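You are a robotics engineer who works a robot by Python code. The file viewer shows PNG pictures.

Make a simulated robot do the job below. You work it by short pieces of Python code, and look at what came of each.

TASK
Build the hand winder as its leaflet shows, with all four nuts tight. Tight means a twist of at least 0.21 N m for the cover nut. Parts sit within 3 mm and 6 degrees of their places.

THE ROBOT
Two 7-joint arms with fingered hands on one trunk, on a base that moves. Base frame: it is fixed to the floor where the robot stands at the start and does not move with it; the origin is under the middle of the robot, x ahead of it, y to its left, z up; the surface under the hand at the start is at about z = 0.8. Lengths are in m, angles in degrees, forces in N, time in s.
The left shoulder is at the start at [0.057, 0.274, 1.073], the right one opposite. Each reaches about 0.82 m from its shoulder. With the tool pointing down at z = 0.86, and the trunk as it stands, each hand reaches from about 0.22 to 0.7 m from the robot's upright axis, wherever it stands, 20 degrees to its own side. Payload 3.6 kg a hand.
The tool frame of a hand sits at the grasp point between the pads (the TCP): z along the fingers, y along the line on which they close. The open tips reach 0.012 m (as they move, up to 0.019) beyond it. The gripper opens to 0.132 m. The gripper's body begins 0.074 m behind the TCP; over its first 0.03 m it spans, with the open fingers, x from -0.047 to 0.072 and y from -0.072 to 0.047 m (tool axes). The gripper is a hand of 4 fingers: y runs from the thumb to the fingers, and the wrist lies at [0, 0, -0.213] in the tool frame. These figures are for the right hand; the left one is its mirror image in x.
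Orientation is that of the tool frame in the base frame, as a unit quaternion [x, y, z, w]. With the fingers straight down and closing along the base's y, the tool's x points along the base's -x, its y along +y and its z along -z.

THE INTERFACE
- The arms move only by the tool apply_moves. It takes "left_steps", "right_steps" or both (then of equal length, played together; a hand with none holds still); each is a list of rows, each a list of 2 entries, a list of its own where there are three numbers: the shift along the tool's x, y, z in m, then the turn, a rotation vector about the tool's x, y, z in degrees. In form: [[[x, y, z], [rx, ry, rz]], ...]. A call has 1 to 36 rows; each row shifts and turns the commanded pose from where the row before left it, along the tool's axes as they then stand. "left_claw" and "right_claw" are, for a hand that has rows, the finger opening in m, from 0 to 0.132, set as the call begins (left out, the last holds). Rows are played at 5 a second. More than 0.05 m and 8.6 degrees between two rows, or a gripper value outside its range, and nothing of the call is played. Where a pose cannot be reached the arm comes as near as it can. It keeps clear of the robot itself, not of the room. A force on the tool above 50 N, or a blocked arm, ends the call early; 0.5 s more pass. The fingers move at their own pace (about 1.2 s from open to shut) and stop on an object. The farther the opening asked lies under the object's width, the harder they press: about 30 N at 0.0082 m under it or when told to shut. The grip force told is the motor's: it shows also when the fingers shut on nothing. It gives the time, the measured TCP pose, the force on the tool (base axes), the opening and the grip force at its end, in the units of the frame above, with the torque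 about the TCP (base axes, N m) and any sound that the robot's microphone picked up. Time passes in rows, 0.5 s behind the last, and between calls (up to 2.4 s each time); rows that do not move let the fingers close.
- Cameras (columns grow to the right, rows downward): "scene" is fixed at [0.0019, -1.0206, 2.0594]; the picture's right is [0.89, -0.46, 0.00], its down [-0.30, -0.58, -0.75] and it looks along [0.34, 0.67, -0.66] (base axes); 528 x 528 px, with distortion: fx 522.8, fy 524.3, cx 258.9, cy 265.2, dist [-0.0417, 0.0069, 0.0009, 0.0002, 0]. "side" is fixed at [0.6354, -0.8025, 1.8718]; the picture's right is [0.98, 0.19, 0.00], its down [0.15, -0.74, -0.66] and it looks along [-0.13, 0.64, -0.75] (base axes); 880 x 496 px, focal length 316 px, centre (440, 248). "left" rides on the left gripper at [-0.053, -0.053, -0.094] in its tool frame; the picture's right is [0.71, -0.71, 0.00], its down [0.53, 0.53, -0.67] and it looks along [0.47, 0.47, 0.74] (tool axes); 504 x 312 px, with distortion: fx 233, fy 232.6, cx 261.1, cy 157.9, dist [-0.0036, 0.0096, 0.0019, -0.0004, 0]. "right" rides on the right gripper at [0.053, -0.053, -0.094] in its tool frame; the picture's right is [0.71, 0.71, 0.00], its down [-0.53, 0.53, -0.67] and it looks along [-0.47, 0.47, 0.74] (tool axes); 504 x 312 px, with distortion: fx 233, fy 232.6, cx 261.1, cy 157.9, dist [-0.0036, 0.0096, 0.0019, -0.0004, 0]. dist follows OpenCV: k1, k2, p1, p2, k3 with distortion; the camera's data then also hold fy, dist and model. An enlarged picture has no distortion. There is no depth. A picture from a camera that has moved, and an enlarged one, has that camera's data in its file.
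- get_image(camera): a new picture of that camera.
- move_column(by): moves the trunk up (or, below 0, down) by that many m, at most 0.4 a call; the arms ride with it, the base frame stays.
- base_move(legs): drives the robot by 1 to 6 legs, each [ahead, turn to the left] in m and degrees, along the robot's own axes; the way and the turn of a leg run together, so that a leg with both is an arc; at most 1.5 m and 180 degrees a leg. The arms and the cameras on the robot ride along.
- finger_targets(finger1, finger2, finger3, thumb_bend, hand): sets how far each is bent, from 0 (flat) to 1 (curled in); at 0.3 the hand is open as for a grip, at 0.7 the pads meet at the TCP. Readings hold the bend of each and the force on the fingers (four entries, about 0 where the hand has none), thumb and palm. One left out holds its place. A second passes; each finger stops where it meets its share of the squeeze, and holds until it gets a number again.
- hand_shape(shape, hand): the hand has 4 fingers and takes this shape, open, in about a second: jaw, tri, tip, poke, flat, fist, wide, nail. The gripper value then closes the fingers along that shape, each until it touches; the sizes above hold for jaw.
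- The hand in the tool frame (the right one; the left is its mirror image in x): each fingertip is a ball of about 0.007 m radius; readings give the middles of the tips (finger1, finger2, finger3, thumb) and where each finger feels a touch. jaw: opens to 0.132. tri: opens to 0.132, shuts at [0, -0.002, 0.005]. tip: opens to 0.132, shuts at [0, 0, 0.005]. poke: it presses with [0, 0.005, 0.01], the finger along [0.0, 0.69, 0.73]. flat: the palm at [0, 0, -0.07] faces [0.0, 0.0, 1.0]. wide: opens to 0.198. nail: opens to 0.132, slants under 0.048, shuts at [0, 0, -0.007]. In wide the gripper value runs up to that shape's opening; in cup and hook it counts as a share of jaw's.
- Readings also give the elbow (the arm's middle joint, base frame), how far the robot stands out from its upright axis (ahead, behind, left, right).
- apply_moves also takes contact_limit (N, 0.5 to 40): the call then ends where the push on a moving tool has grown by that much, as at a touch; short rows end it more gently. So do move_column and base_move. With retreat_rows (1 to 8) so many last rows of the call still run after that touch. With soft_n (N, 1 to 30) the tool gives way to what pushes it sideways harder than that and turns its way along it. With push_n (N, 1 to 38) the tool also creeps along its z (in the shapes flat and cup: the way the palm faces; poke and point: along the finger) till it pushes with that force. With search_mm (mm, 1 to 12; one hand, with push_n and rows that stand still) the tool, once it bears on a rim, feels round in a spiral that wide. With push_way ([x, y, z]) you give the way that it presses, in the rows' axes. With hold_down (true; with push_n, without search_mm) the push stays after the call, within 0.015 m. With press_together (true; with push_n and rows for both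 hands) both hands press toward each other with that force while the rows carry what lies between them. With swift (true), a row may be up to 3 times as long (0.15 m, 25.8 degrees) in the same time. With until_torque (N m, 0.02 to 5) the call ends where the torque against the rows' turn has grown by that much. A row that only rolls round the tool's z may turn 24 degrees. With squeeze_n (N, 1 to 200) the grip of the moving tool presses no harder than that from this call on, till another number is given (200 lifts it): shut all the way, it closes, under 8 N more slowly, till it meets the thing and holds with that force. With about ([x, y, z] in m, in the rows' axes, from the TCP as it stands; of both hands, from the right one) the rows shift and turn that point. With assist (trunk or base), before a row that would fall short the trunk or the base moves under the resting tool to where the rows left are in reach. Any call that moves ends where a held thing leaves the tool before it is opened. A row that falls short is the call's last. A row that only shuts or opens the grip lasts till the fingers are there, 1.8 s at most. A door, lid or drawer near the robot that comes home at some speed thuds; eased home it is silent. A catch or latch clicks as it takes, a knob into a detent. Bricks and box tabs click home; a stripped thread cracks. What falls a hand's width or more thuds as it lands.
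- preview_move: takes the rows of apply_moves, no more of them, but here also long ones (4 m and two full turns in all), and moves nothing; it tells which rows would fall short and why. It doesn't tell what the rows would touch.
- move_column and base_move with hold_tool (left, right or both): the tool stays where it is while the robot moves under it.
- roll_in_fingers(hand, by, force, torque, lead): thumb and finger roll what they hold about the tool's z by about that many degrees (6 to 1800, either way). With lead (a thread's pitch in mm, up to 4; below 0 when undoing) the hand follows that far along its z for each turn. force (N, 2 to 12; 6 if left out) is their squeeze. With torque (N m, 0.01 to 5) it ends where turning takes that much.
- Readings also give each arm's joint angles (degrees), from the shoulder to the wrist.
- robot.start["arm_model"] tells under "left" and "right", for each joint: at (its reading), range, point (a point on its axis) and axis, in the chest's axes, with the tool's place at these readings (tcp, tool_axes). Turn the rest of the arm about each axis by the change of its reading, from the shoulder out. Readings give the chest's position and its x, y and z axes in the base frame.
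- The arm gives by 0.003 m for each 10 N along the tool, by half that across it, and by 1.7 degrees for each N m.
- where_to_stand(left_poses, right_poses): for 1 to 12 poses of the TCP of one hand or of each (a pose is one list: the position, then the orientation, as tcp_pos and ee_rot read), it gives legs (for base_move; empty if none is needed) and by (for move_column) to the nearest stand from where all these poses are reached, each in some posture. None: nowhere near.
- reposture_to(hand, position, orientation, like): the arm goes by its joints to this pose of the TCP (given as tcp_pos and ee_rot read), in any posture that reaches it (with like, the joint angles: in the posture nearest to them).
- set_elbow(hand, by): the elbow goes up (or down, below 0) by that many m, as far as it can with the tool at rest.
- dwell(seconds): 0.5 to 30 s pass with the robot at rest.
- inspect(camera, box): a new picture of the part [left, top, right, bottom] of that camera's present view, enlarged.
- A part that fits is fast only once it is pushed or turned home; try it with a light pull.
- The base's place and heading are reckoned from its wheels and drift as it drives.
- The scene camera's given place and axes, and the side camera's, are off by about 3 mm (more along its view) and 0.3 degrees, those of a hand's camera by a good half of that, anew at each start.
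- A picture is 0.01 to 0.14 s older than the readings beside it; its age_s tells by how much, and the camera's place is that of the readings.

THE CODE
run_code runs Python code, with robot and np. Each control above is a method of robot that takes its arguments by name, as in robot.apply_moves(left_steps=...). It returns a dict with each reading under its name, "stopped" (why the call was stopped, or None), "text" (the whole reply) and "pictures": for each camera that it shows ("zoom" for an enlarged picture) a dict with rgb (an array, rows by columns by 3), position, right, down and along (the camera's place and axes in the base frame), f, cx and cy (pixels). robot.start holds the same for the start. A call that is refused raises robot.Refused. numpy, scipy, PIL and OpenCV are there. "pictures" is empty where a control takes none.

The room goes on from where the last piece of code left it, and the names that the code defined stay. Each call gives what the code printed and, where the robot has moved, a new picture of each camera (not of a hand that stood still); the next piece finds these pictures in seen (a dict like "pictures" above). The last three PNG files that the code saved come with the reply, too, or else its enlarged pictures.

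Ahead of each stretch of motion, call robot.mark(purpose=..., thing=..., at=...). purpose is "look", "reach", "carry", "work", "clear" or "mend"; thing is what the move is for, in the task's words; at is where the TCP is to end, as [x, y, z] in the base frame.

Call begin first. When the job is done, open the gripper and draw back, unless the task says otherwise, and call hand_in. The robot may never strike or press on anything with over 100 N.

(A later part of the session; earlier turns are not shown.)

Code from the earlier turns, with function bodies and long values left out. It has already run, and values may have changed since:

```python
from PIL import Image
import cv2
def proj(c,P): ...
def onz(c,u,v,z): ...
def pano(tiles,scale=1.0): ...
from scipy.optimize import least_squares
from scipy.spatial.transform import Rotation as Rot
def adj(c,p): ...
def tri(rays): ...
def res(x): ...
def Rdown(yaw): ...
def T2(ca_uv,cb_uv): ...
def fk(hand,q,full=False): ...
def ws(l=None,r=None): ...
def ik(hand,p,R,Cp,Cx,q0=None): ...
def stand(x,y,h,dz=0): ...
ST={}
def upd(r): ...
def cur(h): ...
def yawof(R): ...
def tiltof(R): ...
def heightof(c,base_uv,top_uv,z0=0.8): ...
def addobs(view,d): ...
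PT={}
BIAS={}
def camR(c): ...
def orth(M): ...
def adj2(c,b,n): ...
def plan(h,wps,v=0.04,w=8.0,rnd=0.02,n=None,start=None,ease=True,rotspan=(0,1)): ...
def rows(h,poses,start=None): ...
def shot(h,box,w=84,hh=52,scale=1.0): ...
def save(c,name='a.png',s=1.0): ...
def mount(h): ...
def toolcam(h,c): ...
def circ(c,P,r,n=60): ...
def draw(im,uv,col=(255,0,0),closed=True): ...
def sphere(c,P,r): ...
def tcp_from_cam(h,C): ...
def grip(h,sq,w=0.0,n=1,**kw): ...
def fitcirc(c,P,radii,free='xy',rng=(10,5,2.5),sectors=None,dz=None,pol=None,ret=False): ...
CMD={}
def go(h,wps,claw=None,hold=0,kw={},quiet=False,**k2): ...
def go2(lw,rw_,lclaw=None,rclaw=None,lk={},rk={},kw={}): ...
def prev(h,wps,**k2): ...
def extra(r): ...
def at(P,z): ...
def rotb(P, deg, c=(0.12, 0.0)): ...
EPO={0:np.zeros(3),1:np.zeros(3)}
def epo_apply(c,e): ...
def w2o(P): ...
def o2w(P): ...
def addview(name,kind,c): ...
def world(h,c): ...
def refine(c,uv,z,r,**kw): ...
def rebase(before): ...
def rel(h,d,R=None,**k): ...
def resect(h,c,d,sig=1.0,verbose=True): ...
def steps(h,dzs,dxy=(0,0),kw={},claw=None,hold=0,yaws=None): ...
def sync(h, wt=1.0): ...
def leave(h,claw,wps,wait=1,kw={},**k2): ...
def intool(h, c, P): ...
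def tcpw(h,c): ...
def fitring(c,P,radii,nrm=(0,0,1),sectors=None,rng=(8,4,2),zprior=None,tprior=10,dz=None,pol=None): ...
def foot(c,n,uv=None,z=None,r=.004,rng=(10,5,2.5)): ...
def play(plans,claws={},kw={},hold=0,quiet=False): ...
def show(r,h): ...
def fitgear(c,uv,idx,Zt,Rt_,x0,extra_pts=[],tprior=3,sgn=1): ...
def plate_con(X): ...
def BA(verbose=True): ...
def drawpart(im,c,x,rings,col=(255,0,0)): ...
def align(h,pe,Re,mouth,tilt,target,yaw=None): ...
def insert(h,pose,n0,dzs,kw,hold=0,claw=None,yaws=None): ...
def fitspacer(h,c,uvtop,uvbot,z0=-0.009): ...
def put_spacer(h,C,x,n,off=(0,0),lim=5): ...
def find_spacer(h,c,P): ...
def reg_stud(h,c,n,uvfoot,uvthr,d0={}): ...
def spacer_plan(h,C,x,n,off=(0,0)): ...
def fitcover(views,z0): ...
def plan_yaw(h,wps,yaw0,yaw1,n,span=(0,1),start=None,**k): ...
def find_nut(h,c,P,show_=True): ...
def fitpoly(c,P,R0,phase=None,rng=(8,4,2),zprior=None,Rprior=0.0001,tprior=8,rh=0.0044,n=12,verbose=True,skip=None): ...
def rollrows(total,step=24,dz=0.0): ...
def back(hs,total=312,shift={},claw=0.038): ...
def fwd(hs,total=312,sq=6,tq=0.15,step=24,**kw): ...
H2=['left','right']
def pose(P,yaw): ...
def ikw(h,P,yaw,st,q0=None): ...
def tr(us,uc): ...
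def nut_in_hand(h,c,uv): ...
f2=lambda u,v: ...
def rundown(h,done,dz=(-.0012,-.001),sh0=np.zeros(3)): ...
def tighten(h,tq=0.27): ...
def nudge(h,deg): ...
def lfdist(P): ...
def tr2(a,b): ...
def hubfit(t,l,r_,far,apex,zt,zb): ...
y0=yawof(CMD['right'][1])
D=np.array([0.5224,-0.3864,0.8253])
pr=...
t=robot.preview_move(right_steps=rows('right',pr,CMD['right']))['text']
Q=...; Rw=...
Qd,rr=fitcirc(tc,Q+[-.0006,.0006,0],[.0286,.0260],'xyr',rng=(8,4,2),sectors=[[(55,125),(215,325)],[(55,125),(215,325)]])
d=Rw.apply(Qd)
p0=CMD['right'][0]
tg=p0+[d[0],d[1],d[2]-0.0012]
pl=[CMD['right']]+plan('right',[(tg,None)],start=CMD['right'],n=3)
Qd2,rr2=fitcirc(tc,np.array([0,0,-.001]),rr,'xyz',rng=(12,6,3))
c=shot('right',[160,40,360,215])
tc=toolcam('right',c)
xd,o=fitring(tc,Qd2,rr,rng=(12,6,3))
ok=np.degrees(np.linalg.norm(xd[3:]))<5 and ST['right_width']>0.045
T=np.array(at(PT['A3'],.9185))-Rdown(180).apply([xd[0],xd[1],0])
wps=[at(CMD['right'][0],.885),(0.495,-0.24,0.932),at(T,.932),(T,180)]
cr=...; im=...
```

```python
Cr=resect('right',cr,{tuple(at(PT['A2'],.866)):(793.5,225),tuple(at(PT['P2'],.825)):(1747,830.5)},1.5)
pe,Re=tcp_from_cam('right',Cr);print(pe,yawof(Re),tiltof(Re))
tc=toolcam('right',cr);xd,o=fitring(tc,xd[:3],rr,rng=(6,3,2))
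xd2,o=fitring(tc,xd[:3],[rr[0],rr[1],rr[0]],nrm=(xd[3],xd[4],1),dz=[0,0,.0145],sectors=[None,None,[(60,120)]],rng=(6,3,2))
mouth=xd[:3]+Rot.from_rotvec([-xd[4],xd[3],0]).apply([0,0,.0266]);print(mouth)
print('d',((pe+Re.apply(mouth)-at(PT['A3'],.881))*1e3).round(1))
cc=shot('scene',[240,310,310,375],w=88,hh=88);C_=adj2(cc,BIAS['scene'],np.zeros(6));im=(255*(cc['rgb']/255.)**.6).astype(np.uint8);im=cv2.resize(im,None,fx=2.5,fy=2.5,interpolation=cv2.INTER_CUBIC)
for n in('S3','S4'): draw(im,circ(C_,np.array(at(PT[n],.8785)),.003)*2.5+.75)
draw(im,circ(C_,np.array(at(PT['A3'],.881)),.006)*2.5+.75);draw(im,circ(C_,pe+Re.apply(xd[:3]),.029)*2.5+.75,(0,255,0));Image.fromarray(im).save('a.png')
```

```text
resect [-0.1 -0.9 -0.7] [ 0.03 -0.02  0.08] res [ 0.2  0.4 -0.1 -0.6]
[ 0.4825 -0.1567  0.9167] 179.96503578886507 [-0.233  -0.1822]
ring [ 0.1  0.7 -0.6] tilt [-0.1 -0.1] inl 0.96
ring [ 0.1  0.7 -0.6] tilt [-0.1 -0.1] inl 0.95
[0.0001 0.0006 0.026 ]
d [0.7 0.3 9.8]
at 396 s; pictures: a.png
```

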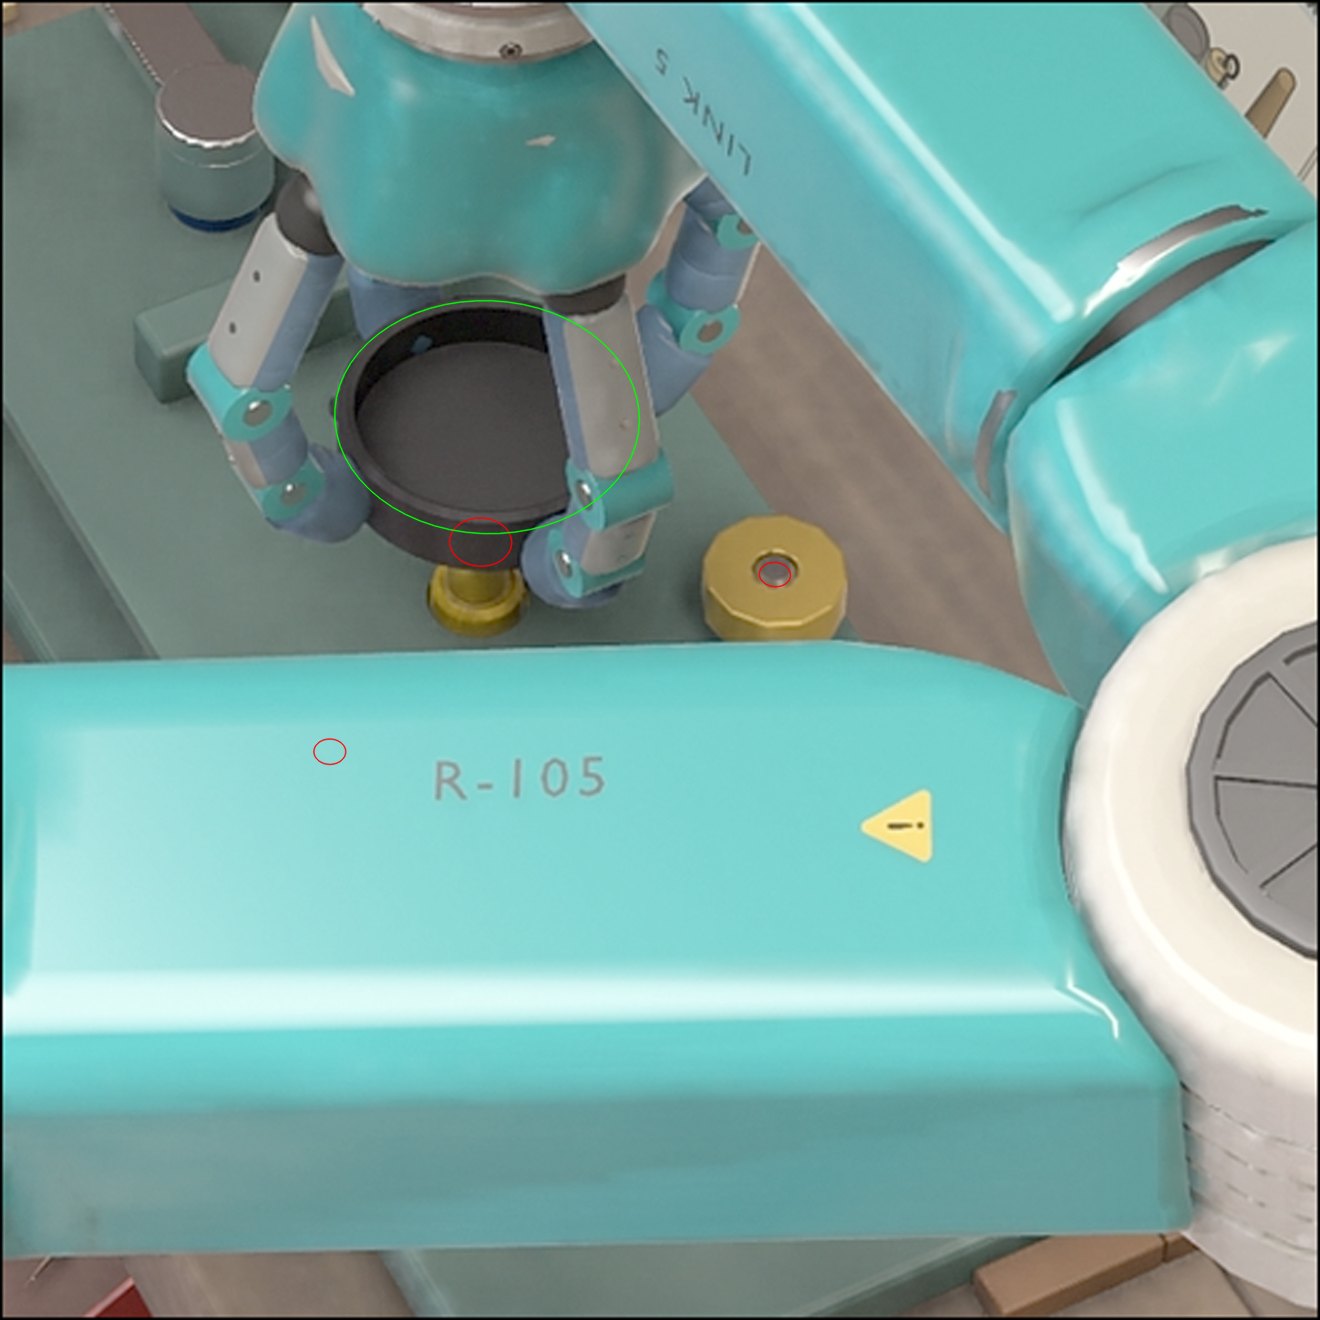

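```python
a=align('right',pe,Re,mouth,(0,0),at(PT['A3'],0.884));print(a[0],CMD['right'][0])
r=insert('right',a,2,[-.0015]*4+[-.002]*3+[-.003]*2,dict(contact_limit=4))
print(ST['right_tcp_pos'])
```

```text
[ 0.4805 -0.1578  0.9117] [ 0.4813 -0.1575  0.9185]
right t 399.2 STOPPED p [ 0.4826 -0.1572  0.8963] yaw 180.0 tilt [ 0.11 -0.23] F [0.8, -1.5, 1.2] M [-0.11, 0.01, 0.02] w 0.0503 gf 9.9
   tips [[31.4, 0.7, 5.4], [0.4, 32.0, 5.3], [-31.1, 0.3, 4.3], [0.2, -30.8, 5.0]] ff [8.5, 10.2, 8.7, 0.0, 8.7, 0.0] q [81.3, 64.1, -59.9, 133.5, -81.4, 94.0, 6.0]
   meas-cmd mm [2.1 0.6 2.6]
  >> right_touch: [[0.0297, 0.0003, 0.0057], [0.0004, 0.0278, 0.0056], [-0.0265, -0.0009, 0.0059], [-0.0009, -0.0284, 0.0053]]
  >> heard: snap
  >> stopped in row 11 (right hand): the force on the tool changed by as much as was asked; the commanded pose now lies on the row's line, as far along as the tool got
[0.4826, -0.1572, 0.8963]
at 399 s; pictures: scene, right, side
```

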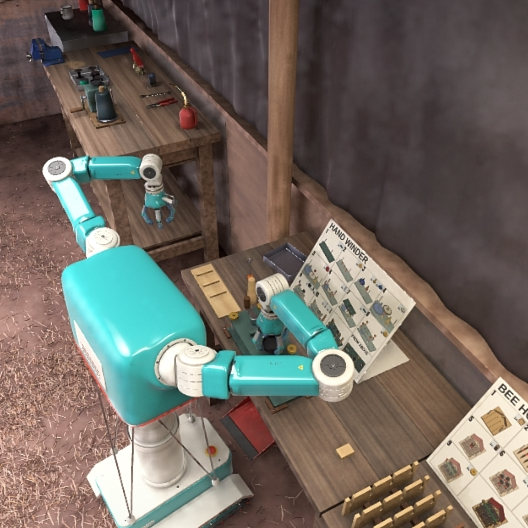

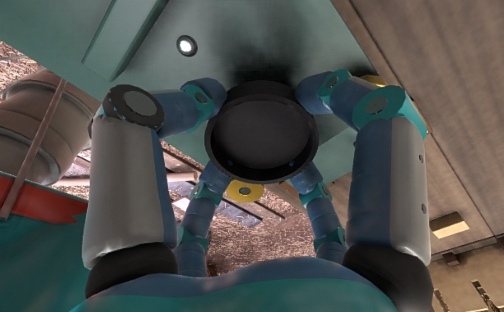

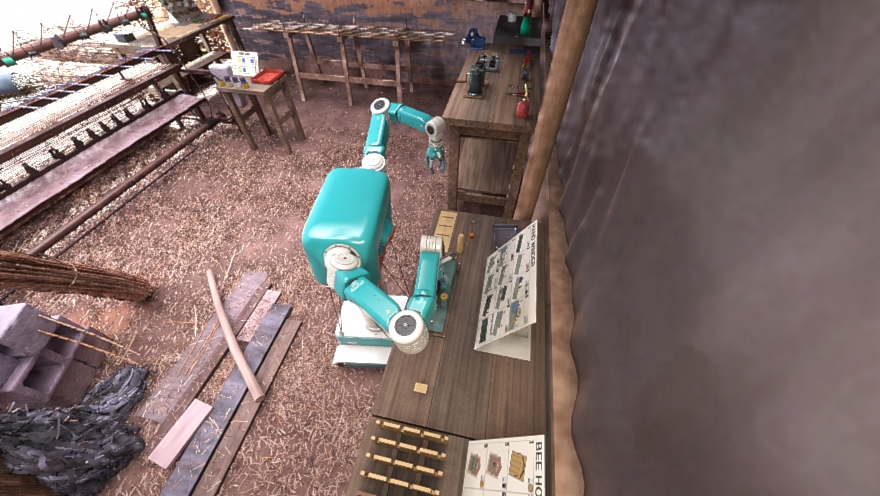

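```python
robot.mark(purpose='work',thing='press the drum home',at=at(cur('right')[0],.895))
r=steps('right',[-.001]*6,kw=dict(contact_limit=8))
cr=shot('right',[160,20,400,215]);tc=toolcam('right',cr);xd,o=fitring(tc,xd[:3],rr,rng=(6,3,2))
cc=shot('side',[455,222,490,262],w=146,hh=82);a_=cc['rgb'][:300,:240];Image.fromarray(a_).resize((a_.shape[1]*4,a_.shape[0]*4),Image.BICUBIC).save('side.png')
cd=shot('scene',[230,248,290,310],w=88,hh=88);a_=cd['rgb'][:400,:380];Image.fromarray(a_).resize((a_.shape[1]*3,a_.shape[0]*3),Image.BICUBIC).save('scene.png')
```

```text
right t 400.9 STOPPED p [ 0.483  -0.1571  0.8961] yaw 180.0 tilt [ 0.11 -0.11] F [-0.5, -2.4, 2.8] M [-0.02, 0.07, 0.0] w 0.0504 gf 10.1
   tips [[31.4, 0.7, 5.4], [0.4, 32.0, 5.3], [-31.1, 0.3, 4.3], [0.2, -30.8, 5.0]] ff [9.1, 10.0, 9.5, 0.0, 9.3, 0.1] q [81.2, 64.2, -59.9, 133.4, -81.4, 94.0, 5.8]
   meas-cmd mm [0.4 0.1 5.8]
  >> right_touch: [[0.0277, -0.0002, 0.0059], [0.0005, 0.0281, 0.0055], [-0.0266, 0.0, 0.0065], [-0.0004, -0.029, 0.0062]]
  >> stopped in row 6 (right hand): the force on the tool changed by as much as was asked; the commanded pose now lies on the row's line, as far along as the tool got
ring [-0.   0.9 -0.7] tilt [-0.2  0.3] inl 0.96
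at 401 s; pictures: scene, side, side.png, scene.png
```

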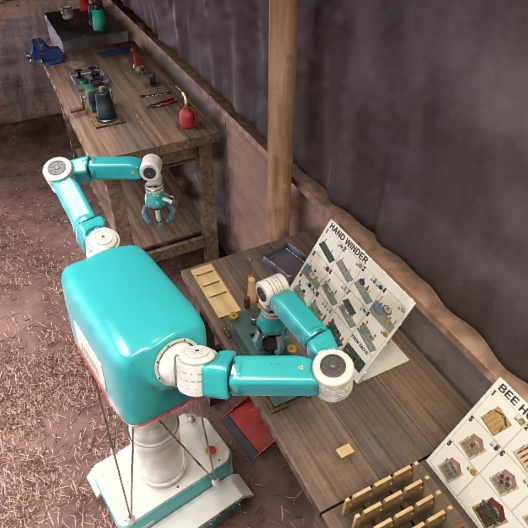

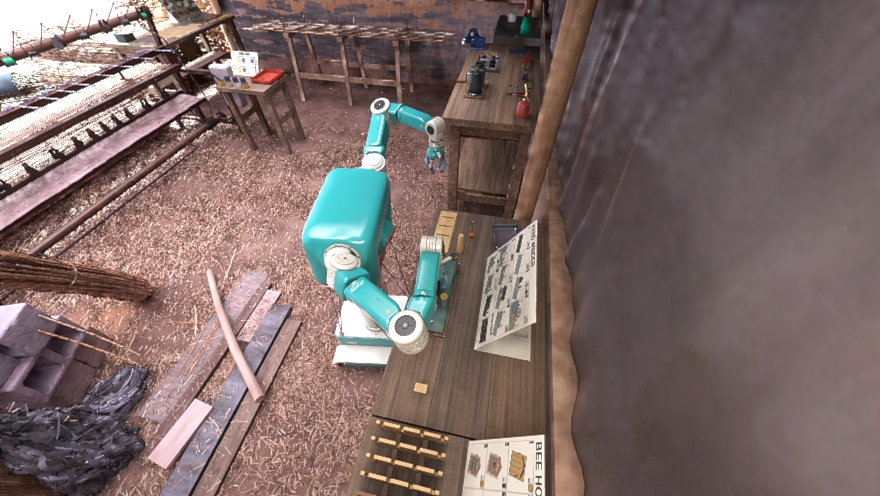

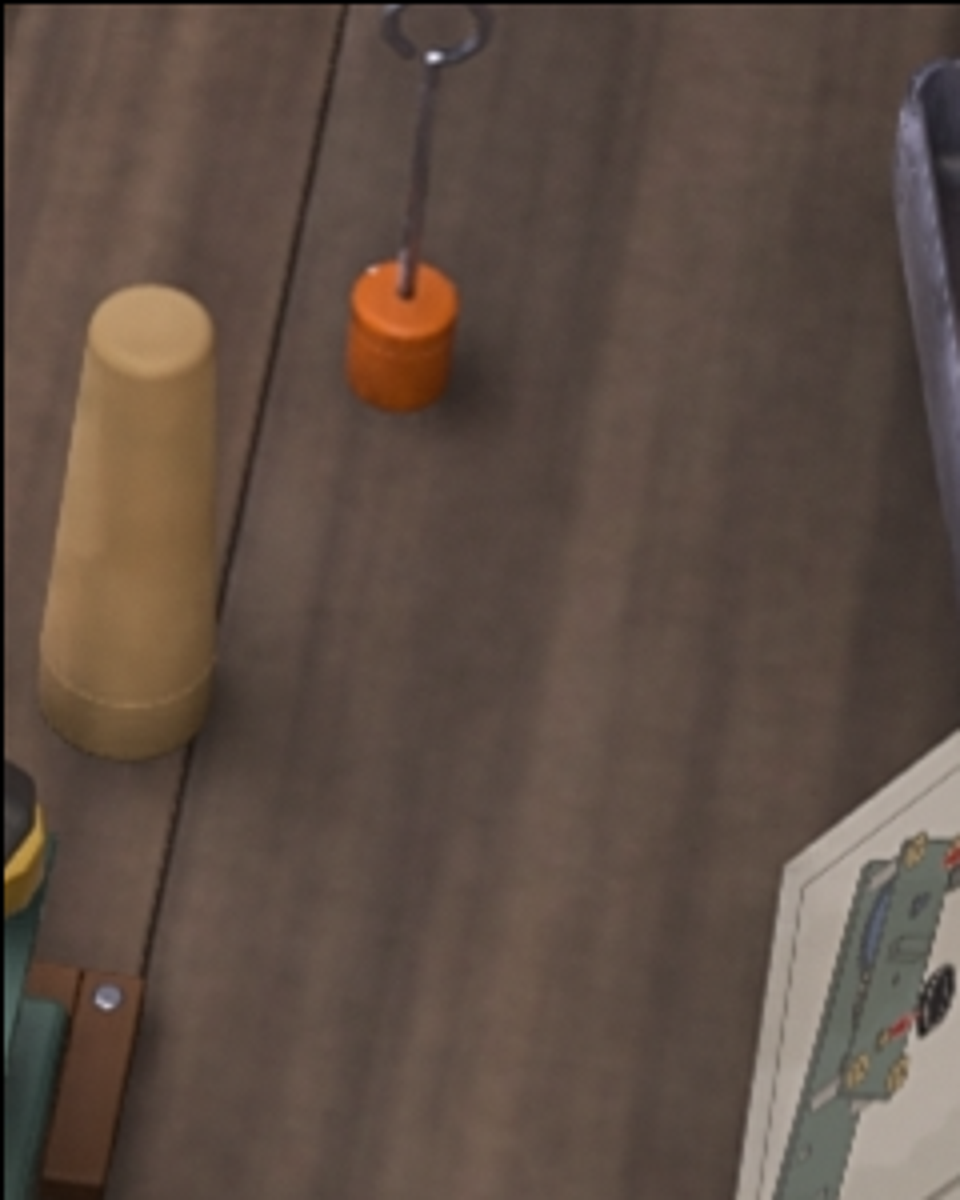

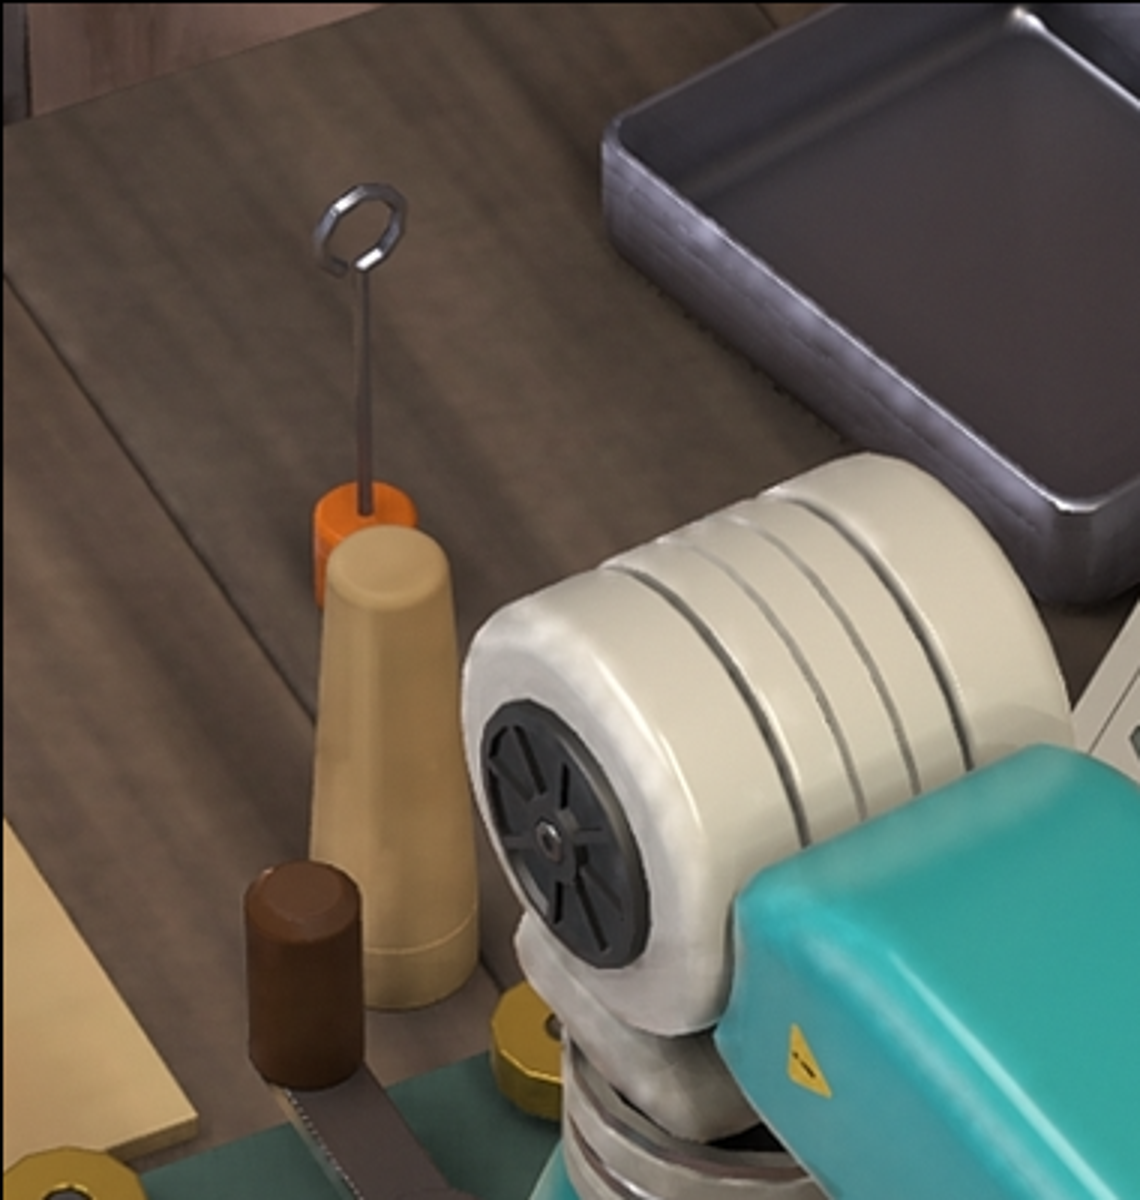

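```python
cf=shot('side',[470,270,545,355],w=146,hh=82);S_=adj2(cf,BIAS['side'],np.zeros(6))
cg=shot('scene',[300,280,400,380],w=88,hh=88);C_=adj2(cg,BIAS['scene'],np.zeros(6))
O=np.array([0.6677,-0.3346,0.8018]);up=np.array([0.8191,-0.3349,1.0621])-O;up/=np.linalg.norm(up);rt=np.array([-.0095,-1,0]);rt/=np.linalg.norm(rt)
def rect(c,a0,a1,b0,b1,s=4000):
    A,B=np.meshgrid(np.arange(a0,a1,1/s),np.arange(b1,b0,-1/s));P=O+A[...,None]*rt+B[...,None]*up
    uv=proj(c,P.reshape(-1,3)).reshape(A.shape+(2,)).astype(np.float32);return cv2.remap(c['rgb'],uv[...,0],uv[...,1],cv2.INTER_CUBIC)
Image.fromarray(np.vstack([rect(S_,-.32,0,0,.1,5000),rect(C_,-.32,0,0,.1,5000)])).save('a.png')
```

```text
at 401 s; pictures: a.png
```

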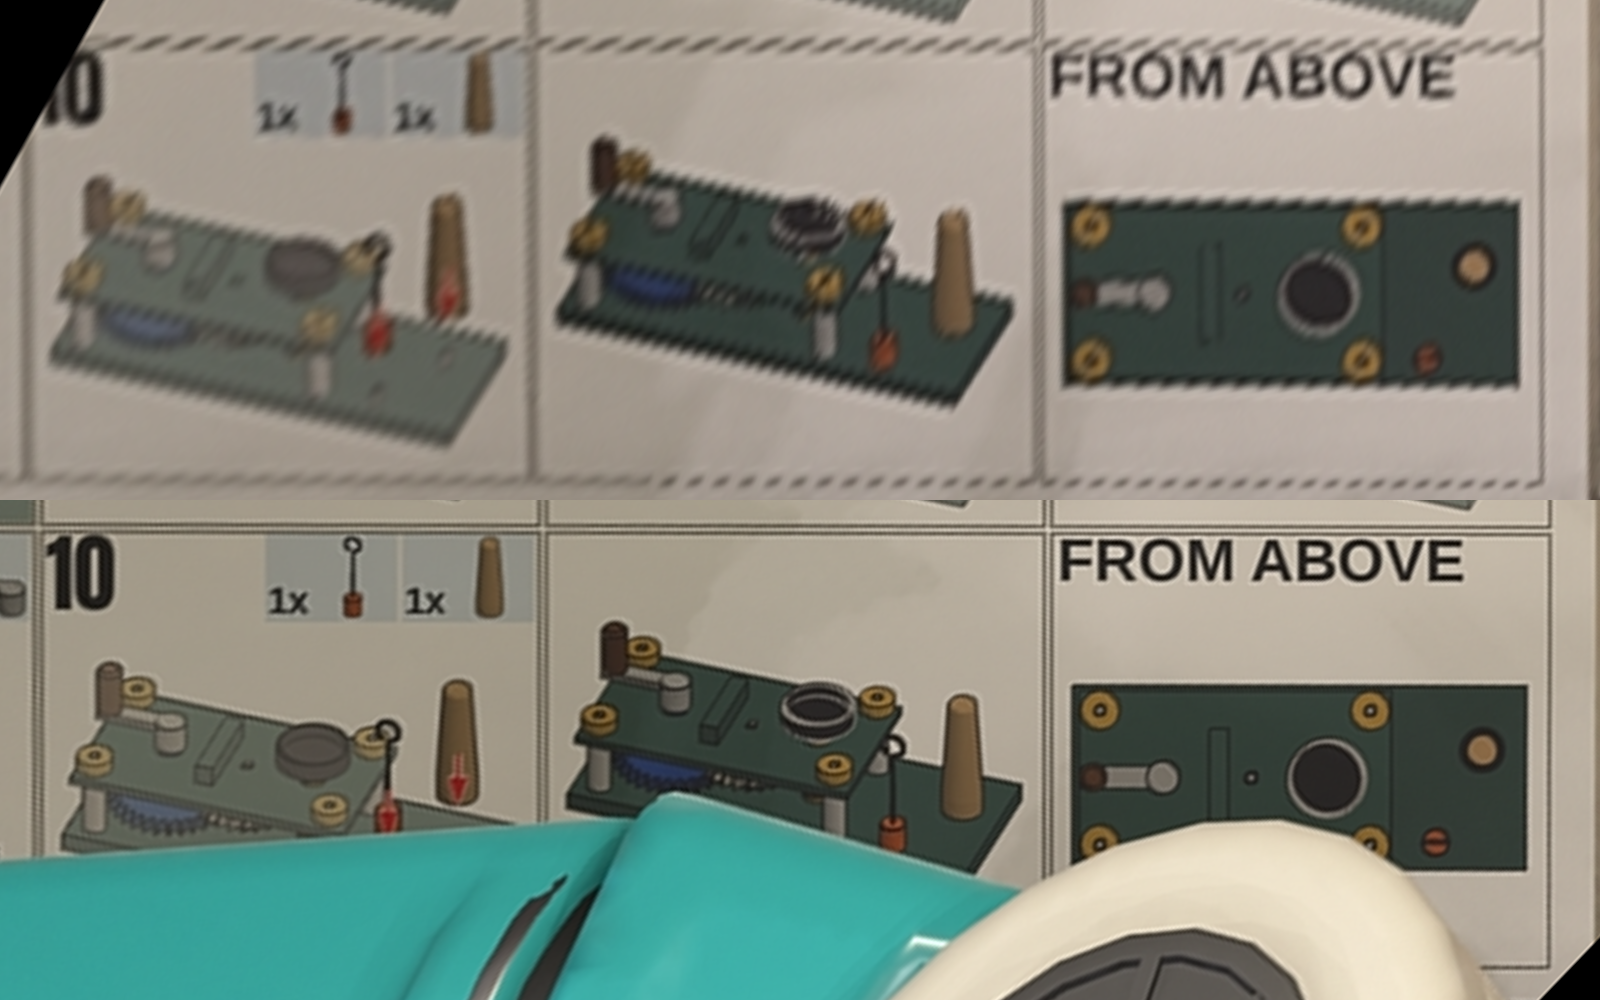

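```python
cs=shot('side',[455,212,490,262],w=146,hh=82);cd=shot('scene',[230,248,290,310],w=88,hh=88)
S_=adj2(cs,BIAS['side'],np.zeros(6));C_=adj2(cd,BIAS['scene'],np.zeros(6))
G=PT['guide'].copy();print(G,proj(S_,G),proj(C_,G)*3,proj(C_,np.array(at(G,.891)))*3)
CMD['right']=(cur('right')[0],Rdown(yawof(cur('right')[1])));y0=yawof(CMD['right'][1])%360
pr=plan_yaw('right',[at(CMD['right'][0],.955),(0.545,0.03,0.965),at(G,.955),at(G,.928)],y0,135,16,span=(0.15,0.9),rnd=0.03)
t=robot.preview_move(right_steps=rows('right',pr+[(np.array(at(G,.895)),pr[-1][1])],CMD['right']))['text'];print(t.split('\n')[0])
print([p.round(3).tolist() for p,R in pr])
a_=cs['rgb'][:300,:240];Image.fromarray(a_).resize((a_.shape[1]*4,a_.shape[0]*4),Image.BICUBIC).save('side.png')
```

```text
[0.5856 0.1958 0.8213] [100.7739 134.0489] [362.9701 511.2512] [358.6397 239.7549]
right hand would fall short: row 14, 15 (row 14: the arm would meet the robot's body; short by 0.023 m and 3.0 degrees; no clear posture reaches the last pose from here; it does with the base 0.1 m ahead and 0.0 to the left; it does with the tool turned by [11.0, -11.0, 0.0] degrees about the base axes; with assist the robot looks for a place from which the rows are in reach)
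[[0.483, -0.157, 0.906], [0.483, -0.157, 0.927], [0.488, -0.143, 0.953], [0.497, -0.115, 0.957], [0.507, -0.085, 0.959], [0.517, -0.056, 0.96], [0.526, -0.026, 0.962], [0.536, 0.003, 0.964], [0.545, 0.033, 0.964], [0.553, 0.063, 0.963], [0.56, 0.093, 0.961], [0.568, 0.123, 0.959], [0.575, 0.153, 0.958], [0.582, 0.183, 0.953], [0.585, 0.195, 0.938], [0.586, 0.196, 0.928]]
at 401 s; pictures: scene, side, side.png
```

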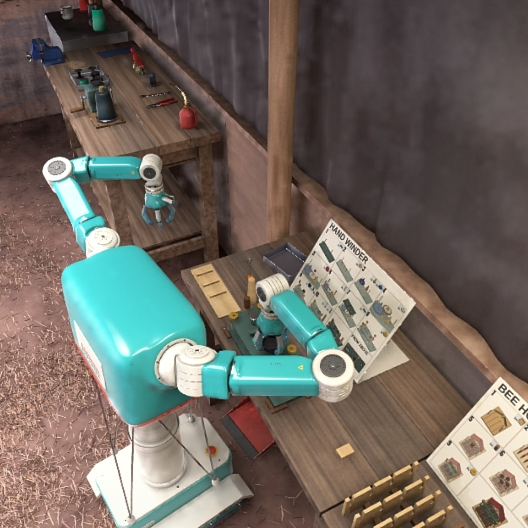

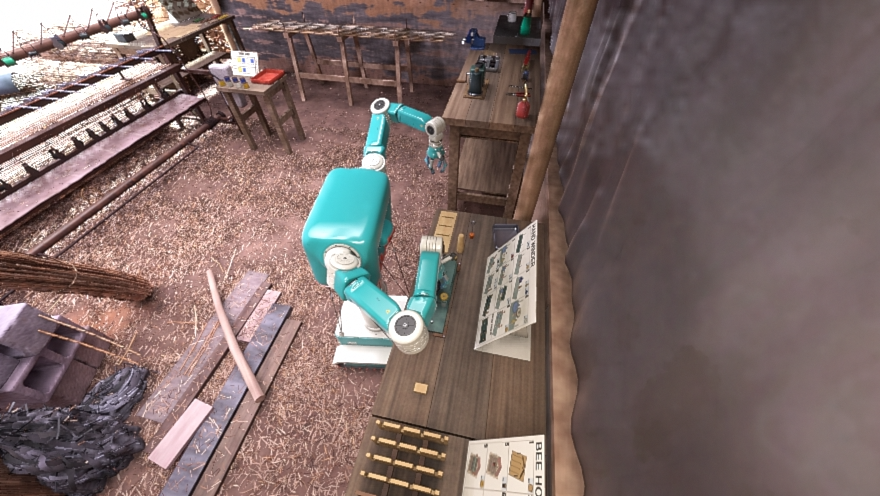

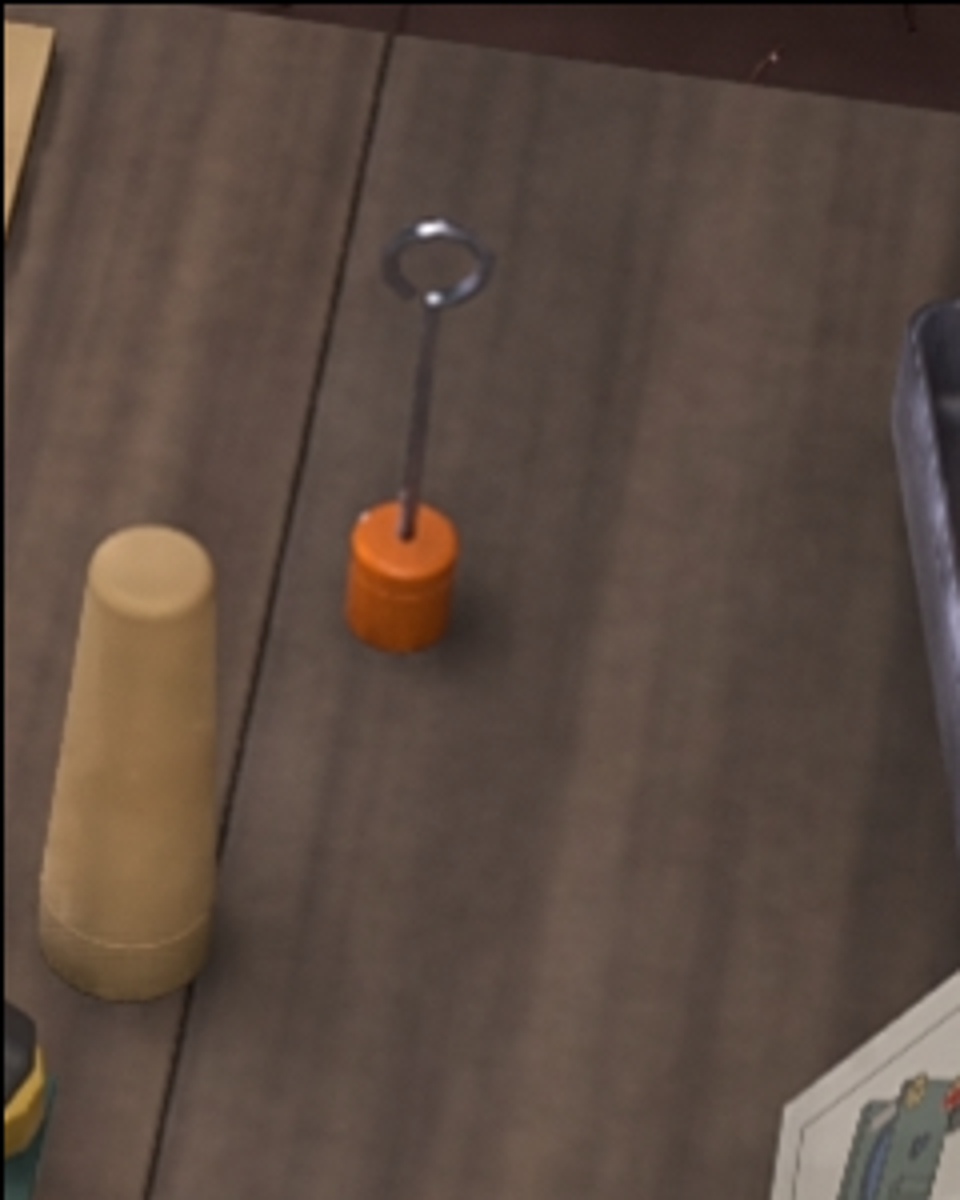

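```python
BC=np.array([0.123,0.0]);HD=8.7
def virt(P,dh,back=0.0):
    P=np.array(P,float)+[back*np.cos(np.radians(HD)),back*np.sin(np.radians(HD)),0];return rotb(P,dh,BC)
def ok(h,wps,yaw):
    pl=plan(h,wps[:-1]+[(wps[-1],yaw)],start=CMD[h],v=0.05,w=8.5)
    t=robot.preview_move(**{h+'_steps':rows(h,pl,CMD[h])})['text'].split('\n')[0];return t[:170]
for dh in(4,6,8,10):
    print('R guide',dh,ok('right',[at(CMD['right'][0],.955),virt(at(G,.96),dh),virt(at(G,.895),dh)],135-dh))
for dh in(-6,-9,-12):
    print('R P1',dh,ok('right',[at(CMD['right'][0],.99),virt((.55,-.225,.99),dh),virt(at(PT['P1'],.985),dh),virt(at(PT['P1'],.905),dh)],45-dh))
    print('R cone',dh,ok('right',[at(CMD['right'][0],.96),virt(at(PT['cone'],.99),dh),virt(at(PT['cone'],.88),dh)],135-dh))
for dh,bk in((-14,0.0),(-20,0.03),(-25,0.05),(-30,0.06),(-35,0.08)):
    print('L P1',dh,bk,ok('left',[(0.5,0.2,0.98),virt(at(PT['P1'],.985),dh,bk),virt(at(PT['P1'],.905),dh,bk)],0))
```

```text
R guide 4 right hand would fall short: row 9 (row 9: the arm would meet the robot's body; short by 0.008 m and 1.0 degrees; no clear posture reaches the last pose from here; it doe
R guide 6 every row is in reach
R guide 8 every row is in reach
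R guide 10 every row is in reach
R P1 -6 every row is in reach
R cone -6 every row is in reach
R P1 -9 every row is in reach
R cone -9 every row is in reach
R P1 -12 every row is in reach
R cone -12 right hand would fall short: row 10 (row 10: the arm would meet the robot's body; short by 0.022 m and 2.0 degrees; the last pose is in reach with the trunk moved by -0.2
L P1 -14 0.0 left hand would fall short: row 13, 14, 15 (row 13: the arm would meet the other arm; short by 0.008 m and 0.0 degrees; no clear posture reaches the last pose from here; 
L P1 -20 0.03 left hand would fall short: row 13, 14 (row 13: the arm would meet the robot's body; short by 0.006 m and 0.0 degrees; the last pose is in reach with the trunk moved by -
L P1 -25 0.05 every row is in reach
L P1 -30 0.06 every row is in reach
L P1 -35 0.08 every row is in reach
at 401 s; pictures: scene, side
```

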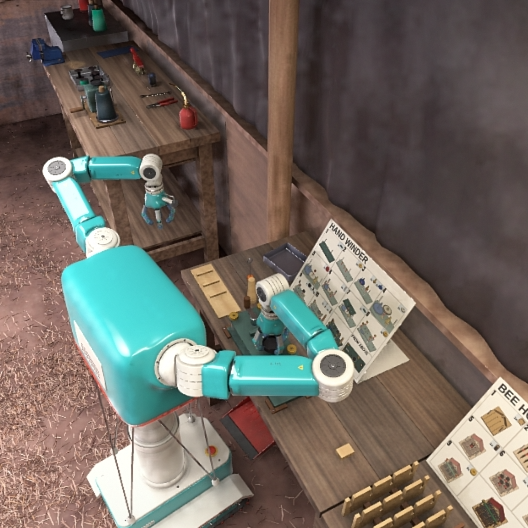

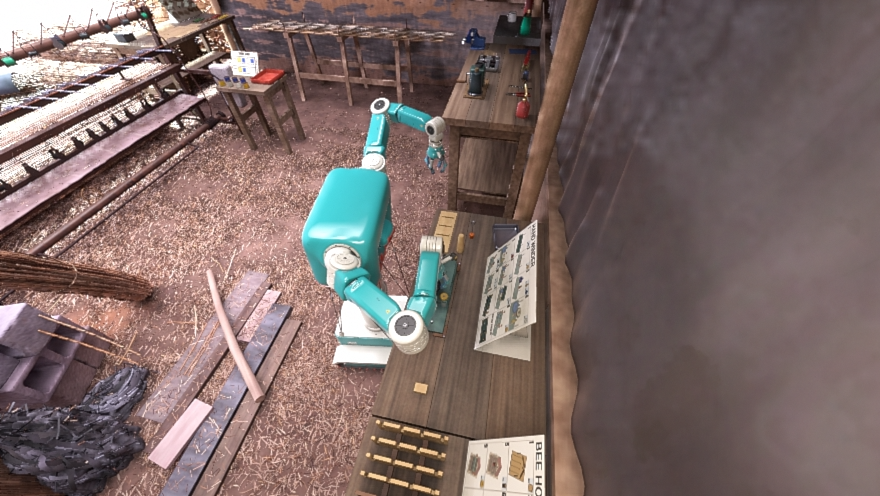

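```python
pr=plan_yaw('right',[at(CMD['right'][0],.955),(0.555,0.06,0.965)],y0,132,10,span=(0.2,1),rnd=0.03)
t=robot.preview_move(right_steps=rows('right',pr,CMD['right']))['text'];print(t.split('\n')[0])
if t.startswith('every'):
    robot.mark(purpose='reach',thing='wire guide',at=at(G,.896))
    r=play({'right':[CMD['right']]+pr},{'right':0.070},dict(squeeze_n=6))
    before={h:cur(h) for h in H2}
    r=upd(robot.base_move(legs=[[0,7.5]]));show(r,'right');extra(r);print(ST['robot x, y, heading']);rebase(before)
    EPO[3]=np.zeros(3);EP=3
    wps=[at(G,.955),(at(G,.928),135)]
    if prev('right',wps,rnd=0.03):
        r=go('right',wps,claw=0.040,rnd=0.03,v=0.03)
        c=shot('right',[130,0,400,200]);cw=world('right',c);im=(255*(c['rgb']/255.)**.7).astype(np.uint8)
        draw(im,circ(cw,np.array(at(G,.8205)),.01));draw(im,circ(cw,np.array(at(G,.7987)),.01))
        th=np.linspace(0,2*np.pi,40);draw(im,proj(cw,np.array(at(G,.891))+.0085*np.stack([np.cos(th),0*th,np.sin(th)],1)),(0,255,0));Image.fromarray(im).save('a.png')
```

```text
every row is in reach
right t 404.4  p [0.5542 0.0617 0.9634] yaw 131.7 tilt [ 0.16 -0.2 ] F [-0.2, 0.8, -0.3] M [-0.01, 0.03, -0.01] w 0.0698 gf 0.1
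   tips [[41.3, -0.6, 5.6], [0.5, 40.9, 4.9], [-41.2, 0.1, 5.7], [-0.2, -42.2, 4.8]] ff [0.0, 0.1, 0.0, 0.0, 0.0, 0.0] q [103.7, 26.4, -67.5, 84.3, -79.4, 97.9, 47.7]
   meas-cmd mm [-0.8  1.7 -1.6]
right t 405.9  p [0.541  0.1098 0.9623] yaw 139.5 tilt [ 0.18 -0.19] F [-0.7, 0.0, -0.6] M [0.01, 0.01, -0.02] w 0.0698 gf 0.1
   tips [[41.3, -0.6, 5.6], [0.5, 40.9, 4.9], [-41.2, 0.1, 5.7], [-0.2, -42.2, 4.8]] ff [0.0, 0.0, 0.1, 0.0, 0.0, 0.1] q [103.6, 26.6, -67.5, 84.5, -79.5, 97.7, 47.6]
[0.1228, -0.014, 16.3]
every row is in reach
right t 407.5  p [0.5847 0.1976 0.9268] yaw 135.1 tilt [ 0.36 -0.03] F [-1.5, 0.6, -0.5] M [0.02, -0.03, -0.01] w 0.0384 gf 0.1
   tips [[26.7, 0.2, 5.1], [0.0, 27.1, 5.7], [-26.4, 0.4, 5.3], [0.8, -25.9, 6.0]] ff [0.0, 0.1, 0.0, 0.0, 0.1, 0.0] q [106.4, 7.2, -71.8, 48.8, -83.7, 94.5, 34.9]
   meas-cmd mm [-0.9  1.8 -1.2]
at 407 s; pictures: scene, right, left, side, a.png
```

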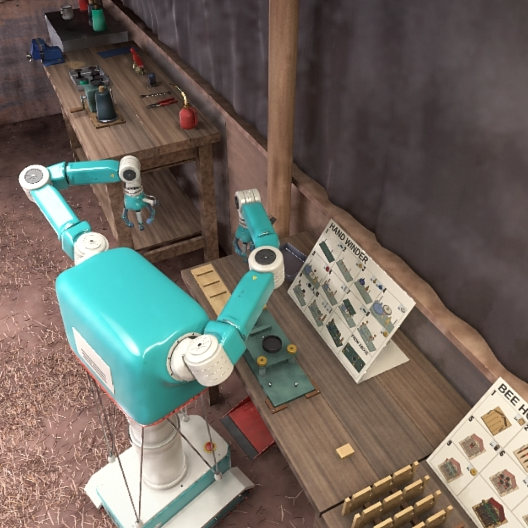

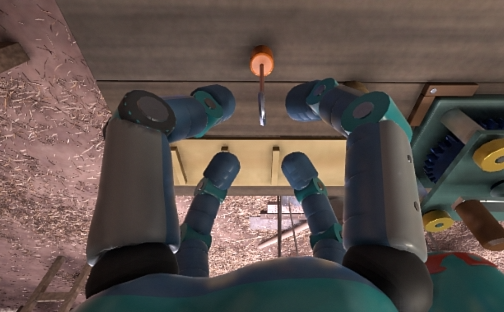

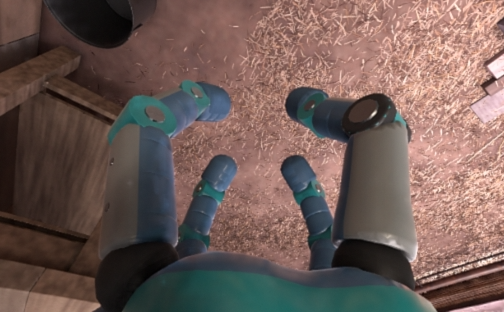

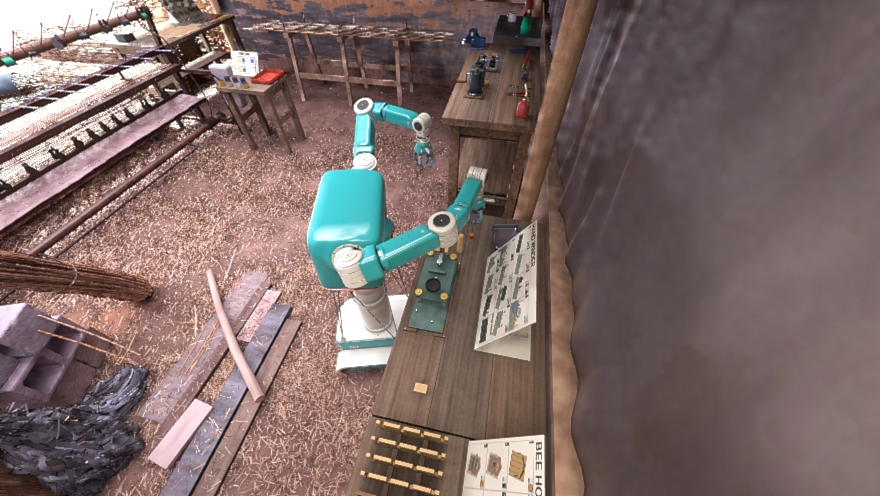

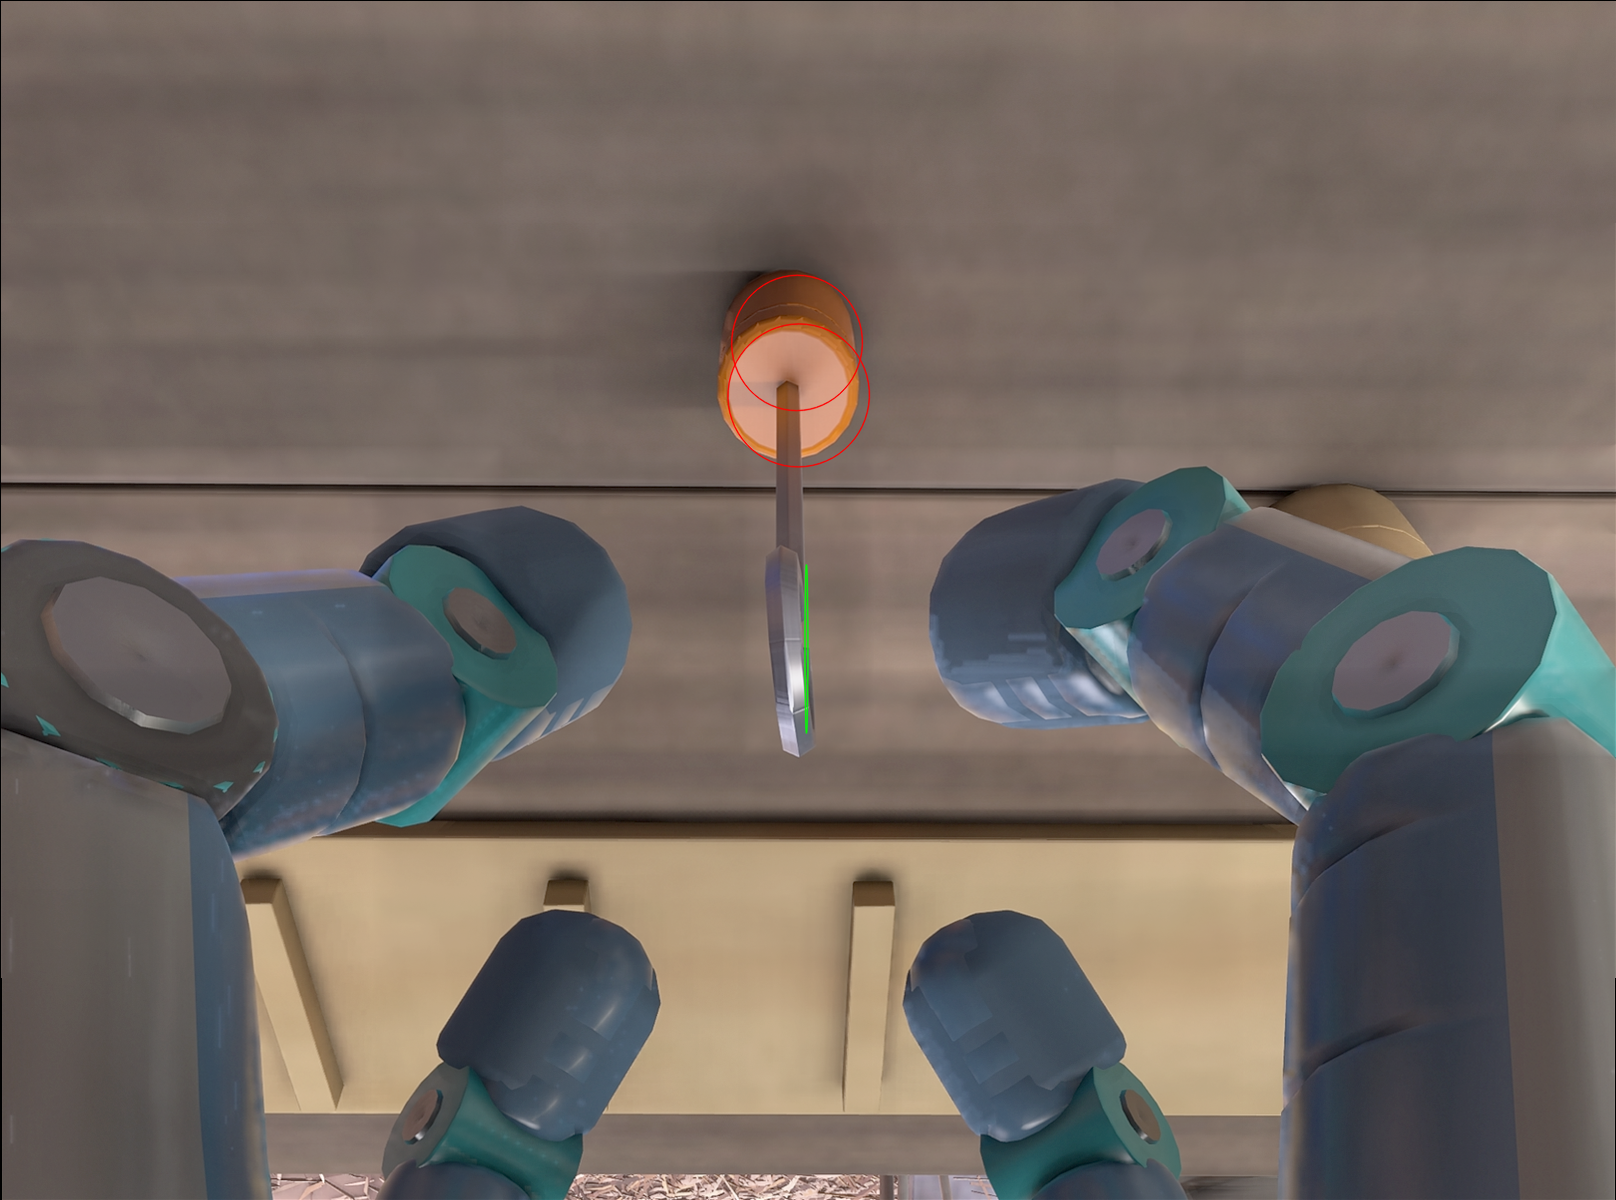

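```python
pw,Rw=tcpw('right',c);tc=toolcam('right',c)
Qb=onz(tc,788,390,Rw.inv().apply(np.array(at(G,.8205))-pw)[2]);dn=Rw.inv().apply([0,0,-1]);print('base top',Qb,dn)
def ringpts(x,R=None):
    zc,R_,psi=x;e=Rw.inv().apply([np.cos(psi),np.sin(psi),0]);th=np.linspace(0,2*np.pi,361)
    C=Qb-dn*(zc-.8205);return C,C+(R or R_)*(np.outer(np.cos(th),e)+np.outer(np.sin(th),-dn))
def f(x):
    uv=proj(tc,ringpts(x)[1]);i=uv[:,1].argmin();j=uv[:,1].argmax();return np.r_[uv[i]-(781,546),uv[j]-(798.5,756)]
s=least_squares(f,[.891,.0105,0.05],x_scale=[1e-3,1e-3,.05]);print(s.x,np.degrees(s.x[2]),s.fun);Cc=ringpts(s.x)[0];print('ring centre tool',Cc,'world',pw+Rw.apply(Cc))
im=c['rgb'].copy();draw(im,proj(tc,ringpts(s.x,s.x[1]-.0016)[1]),(0,255,0));Image.fromarray(im[500:800,690:890]).resize((800,1200),Image.BICUBIC).save('a.png')
print(tr(np.array((436,263))/4,np.array((361,228))/3))
```

```text
base top [ 0.0022 -0.0003  0.1059] [-0.0044  0.0034  1.    ]
[0.8936 0.0105 0.0966] 5.533162500609693 [ 1.9357 -0.0332  2.1609 -0.0326]
ring centre tool [ 0.0025 -0.0005  0.0328] world [0.5867 0.1967 0.8936]
[0.586  0.1956 0.894 ]
at 407 s; pictures: a.png
```

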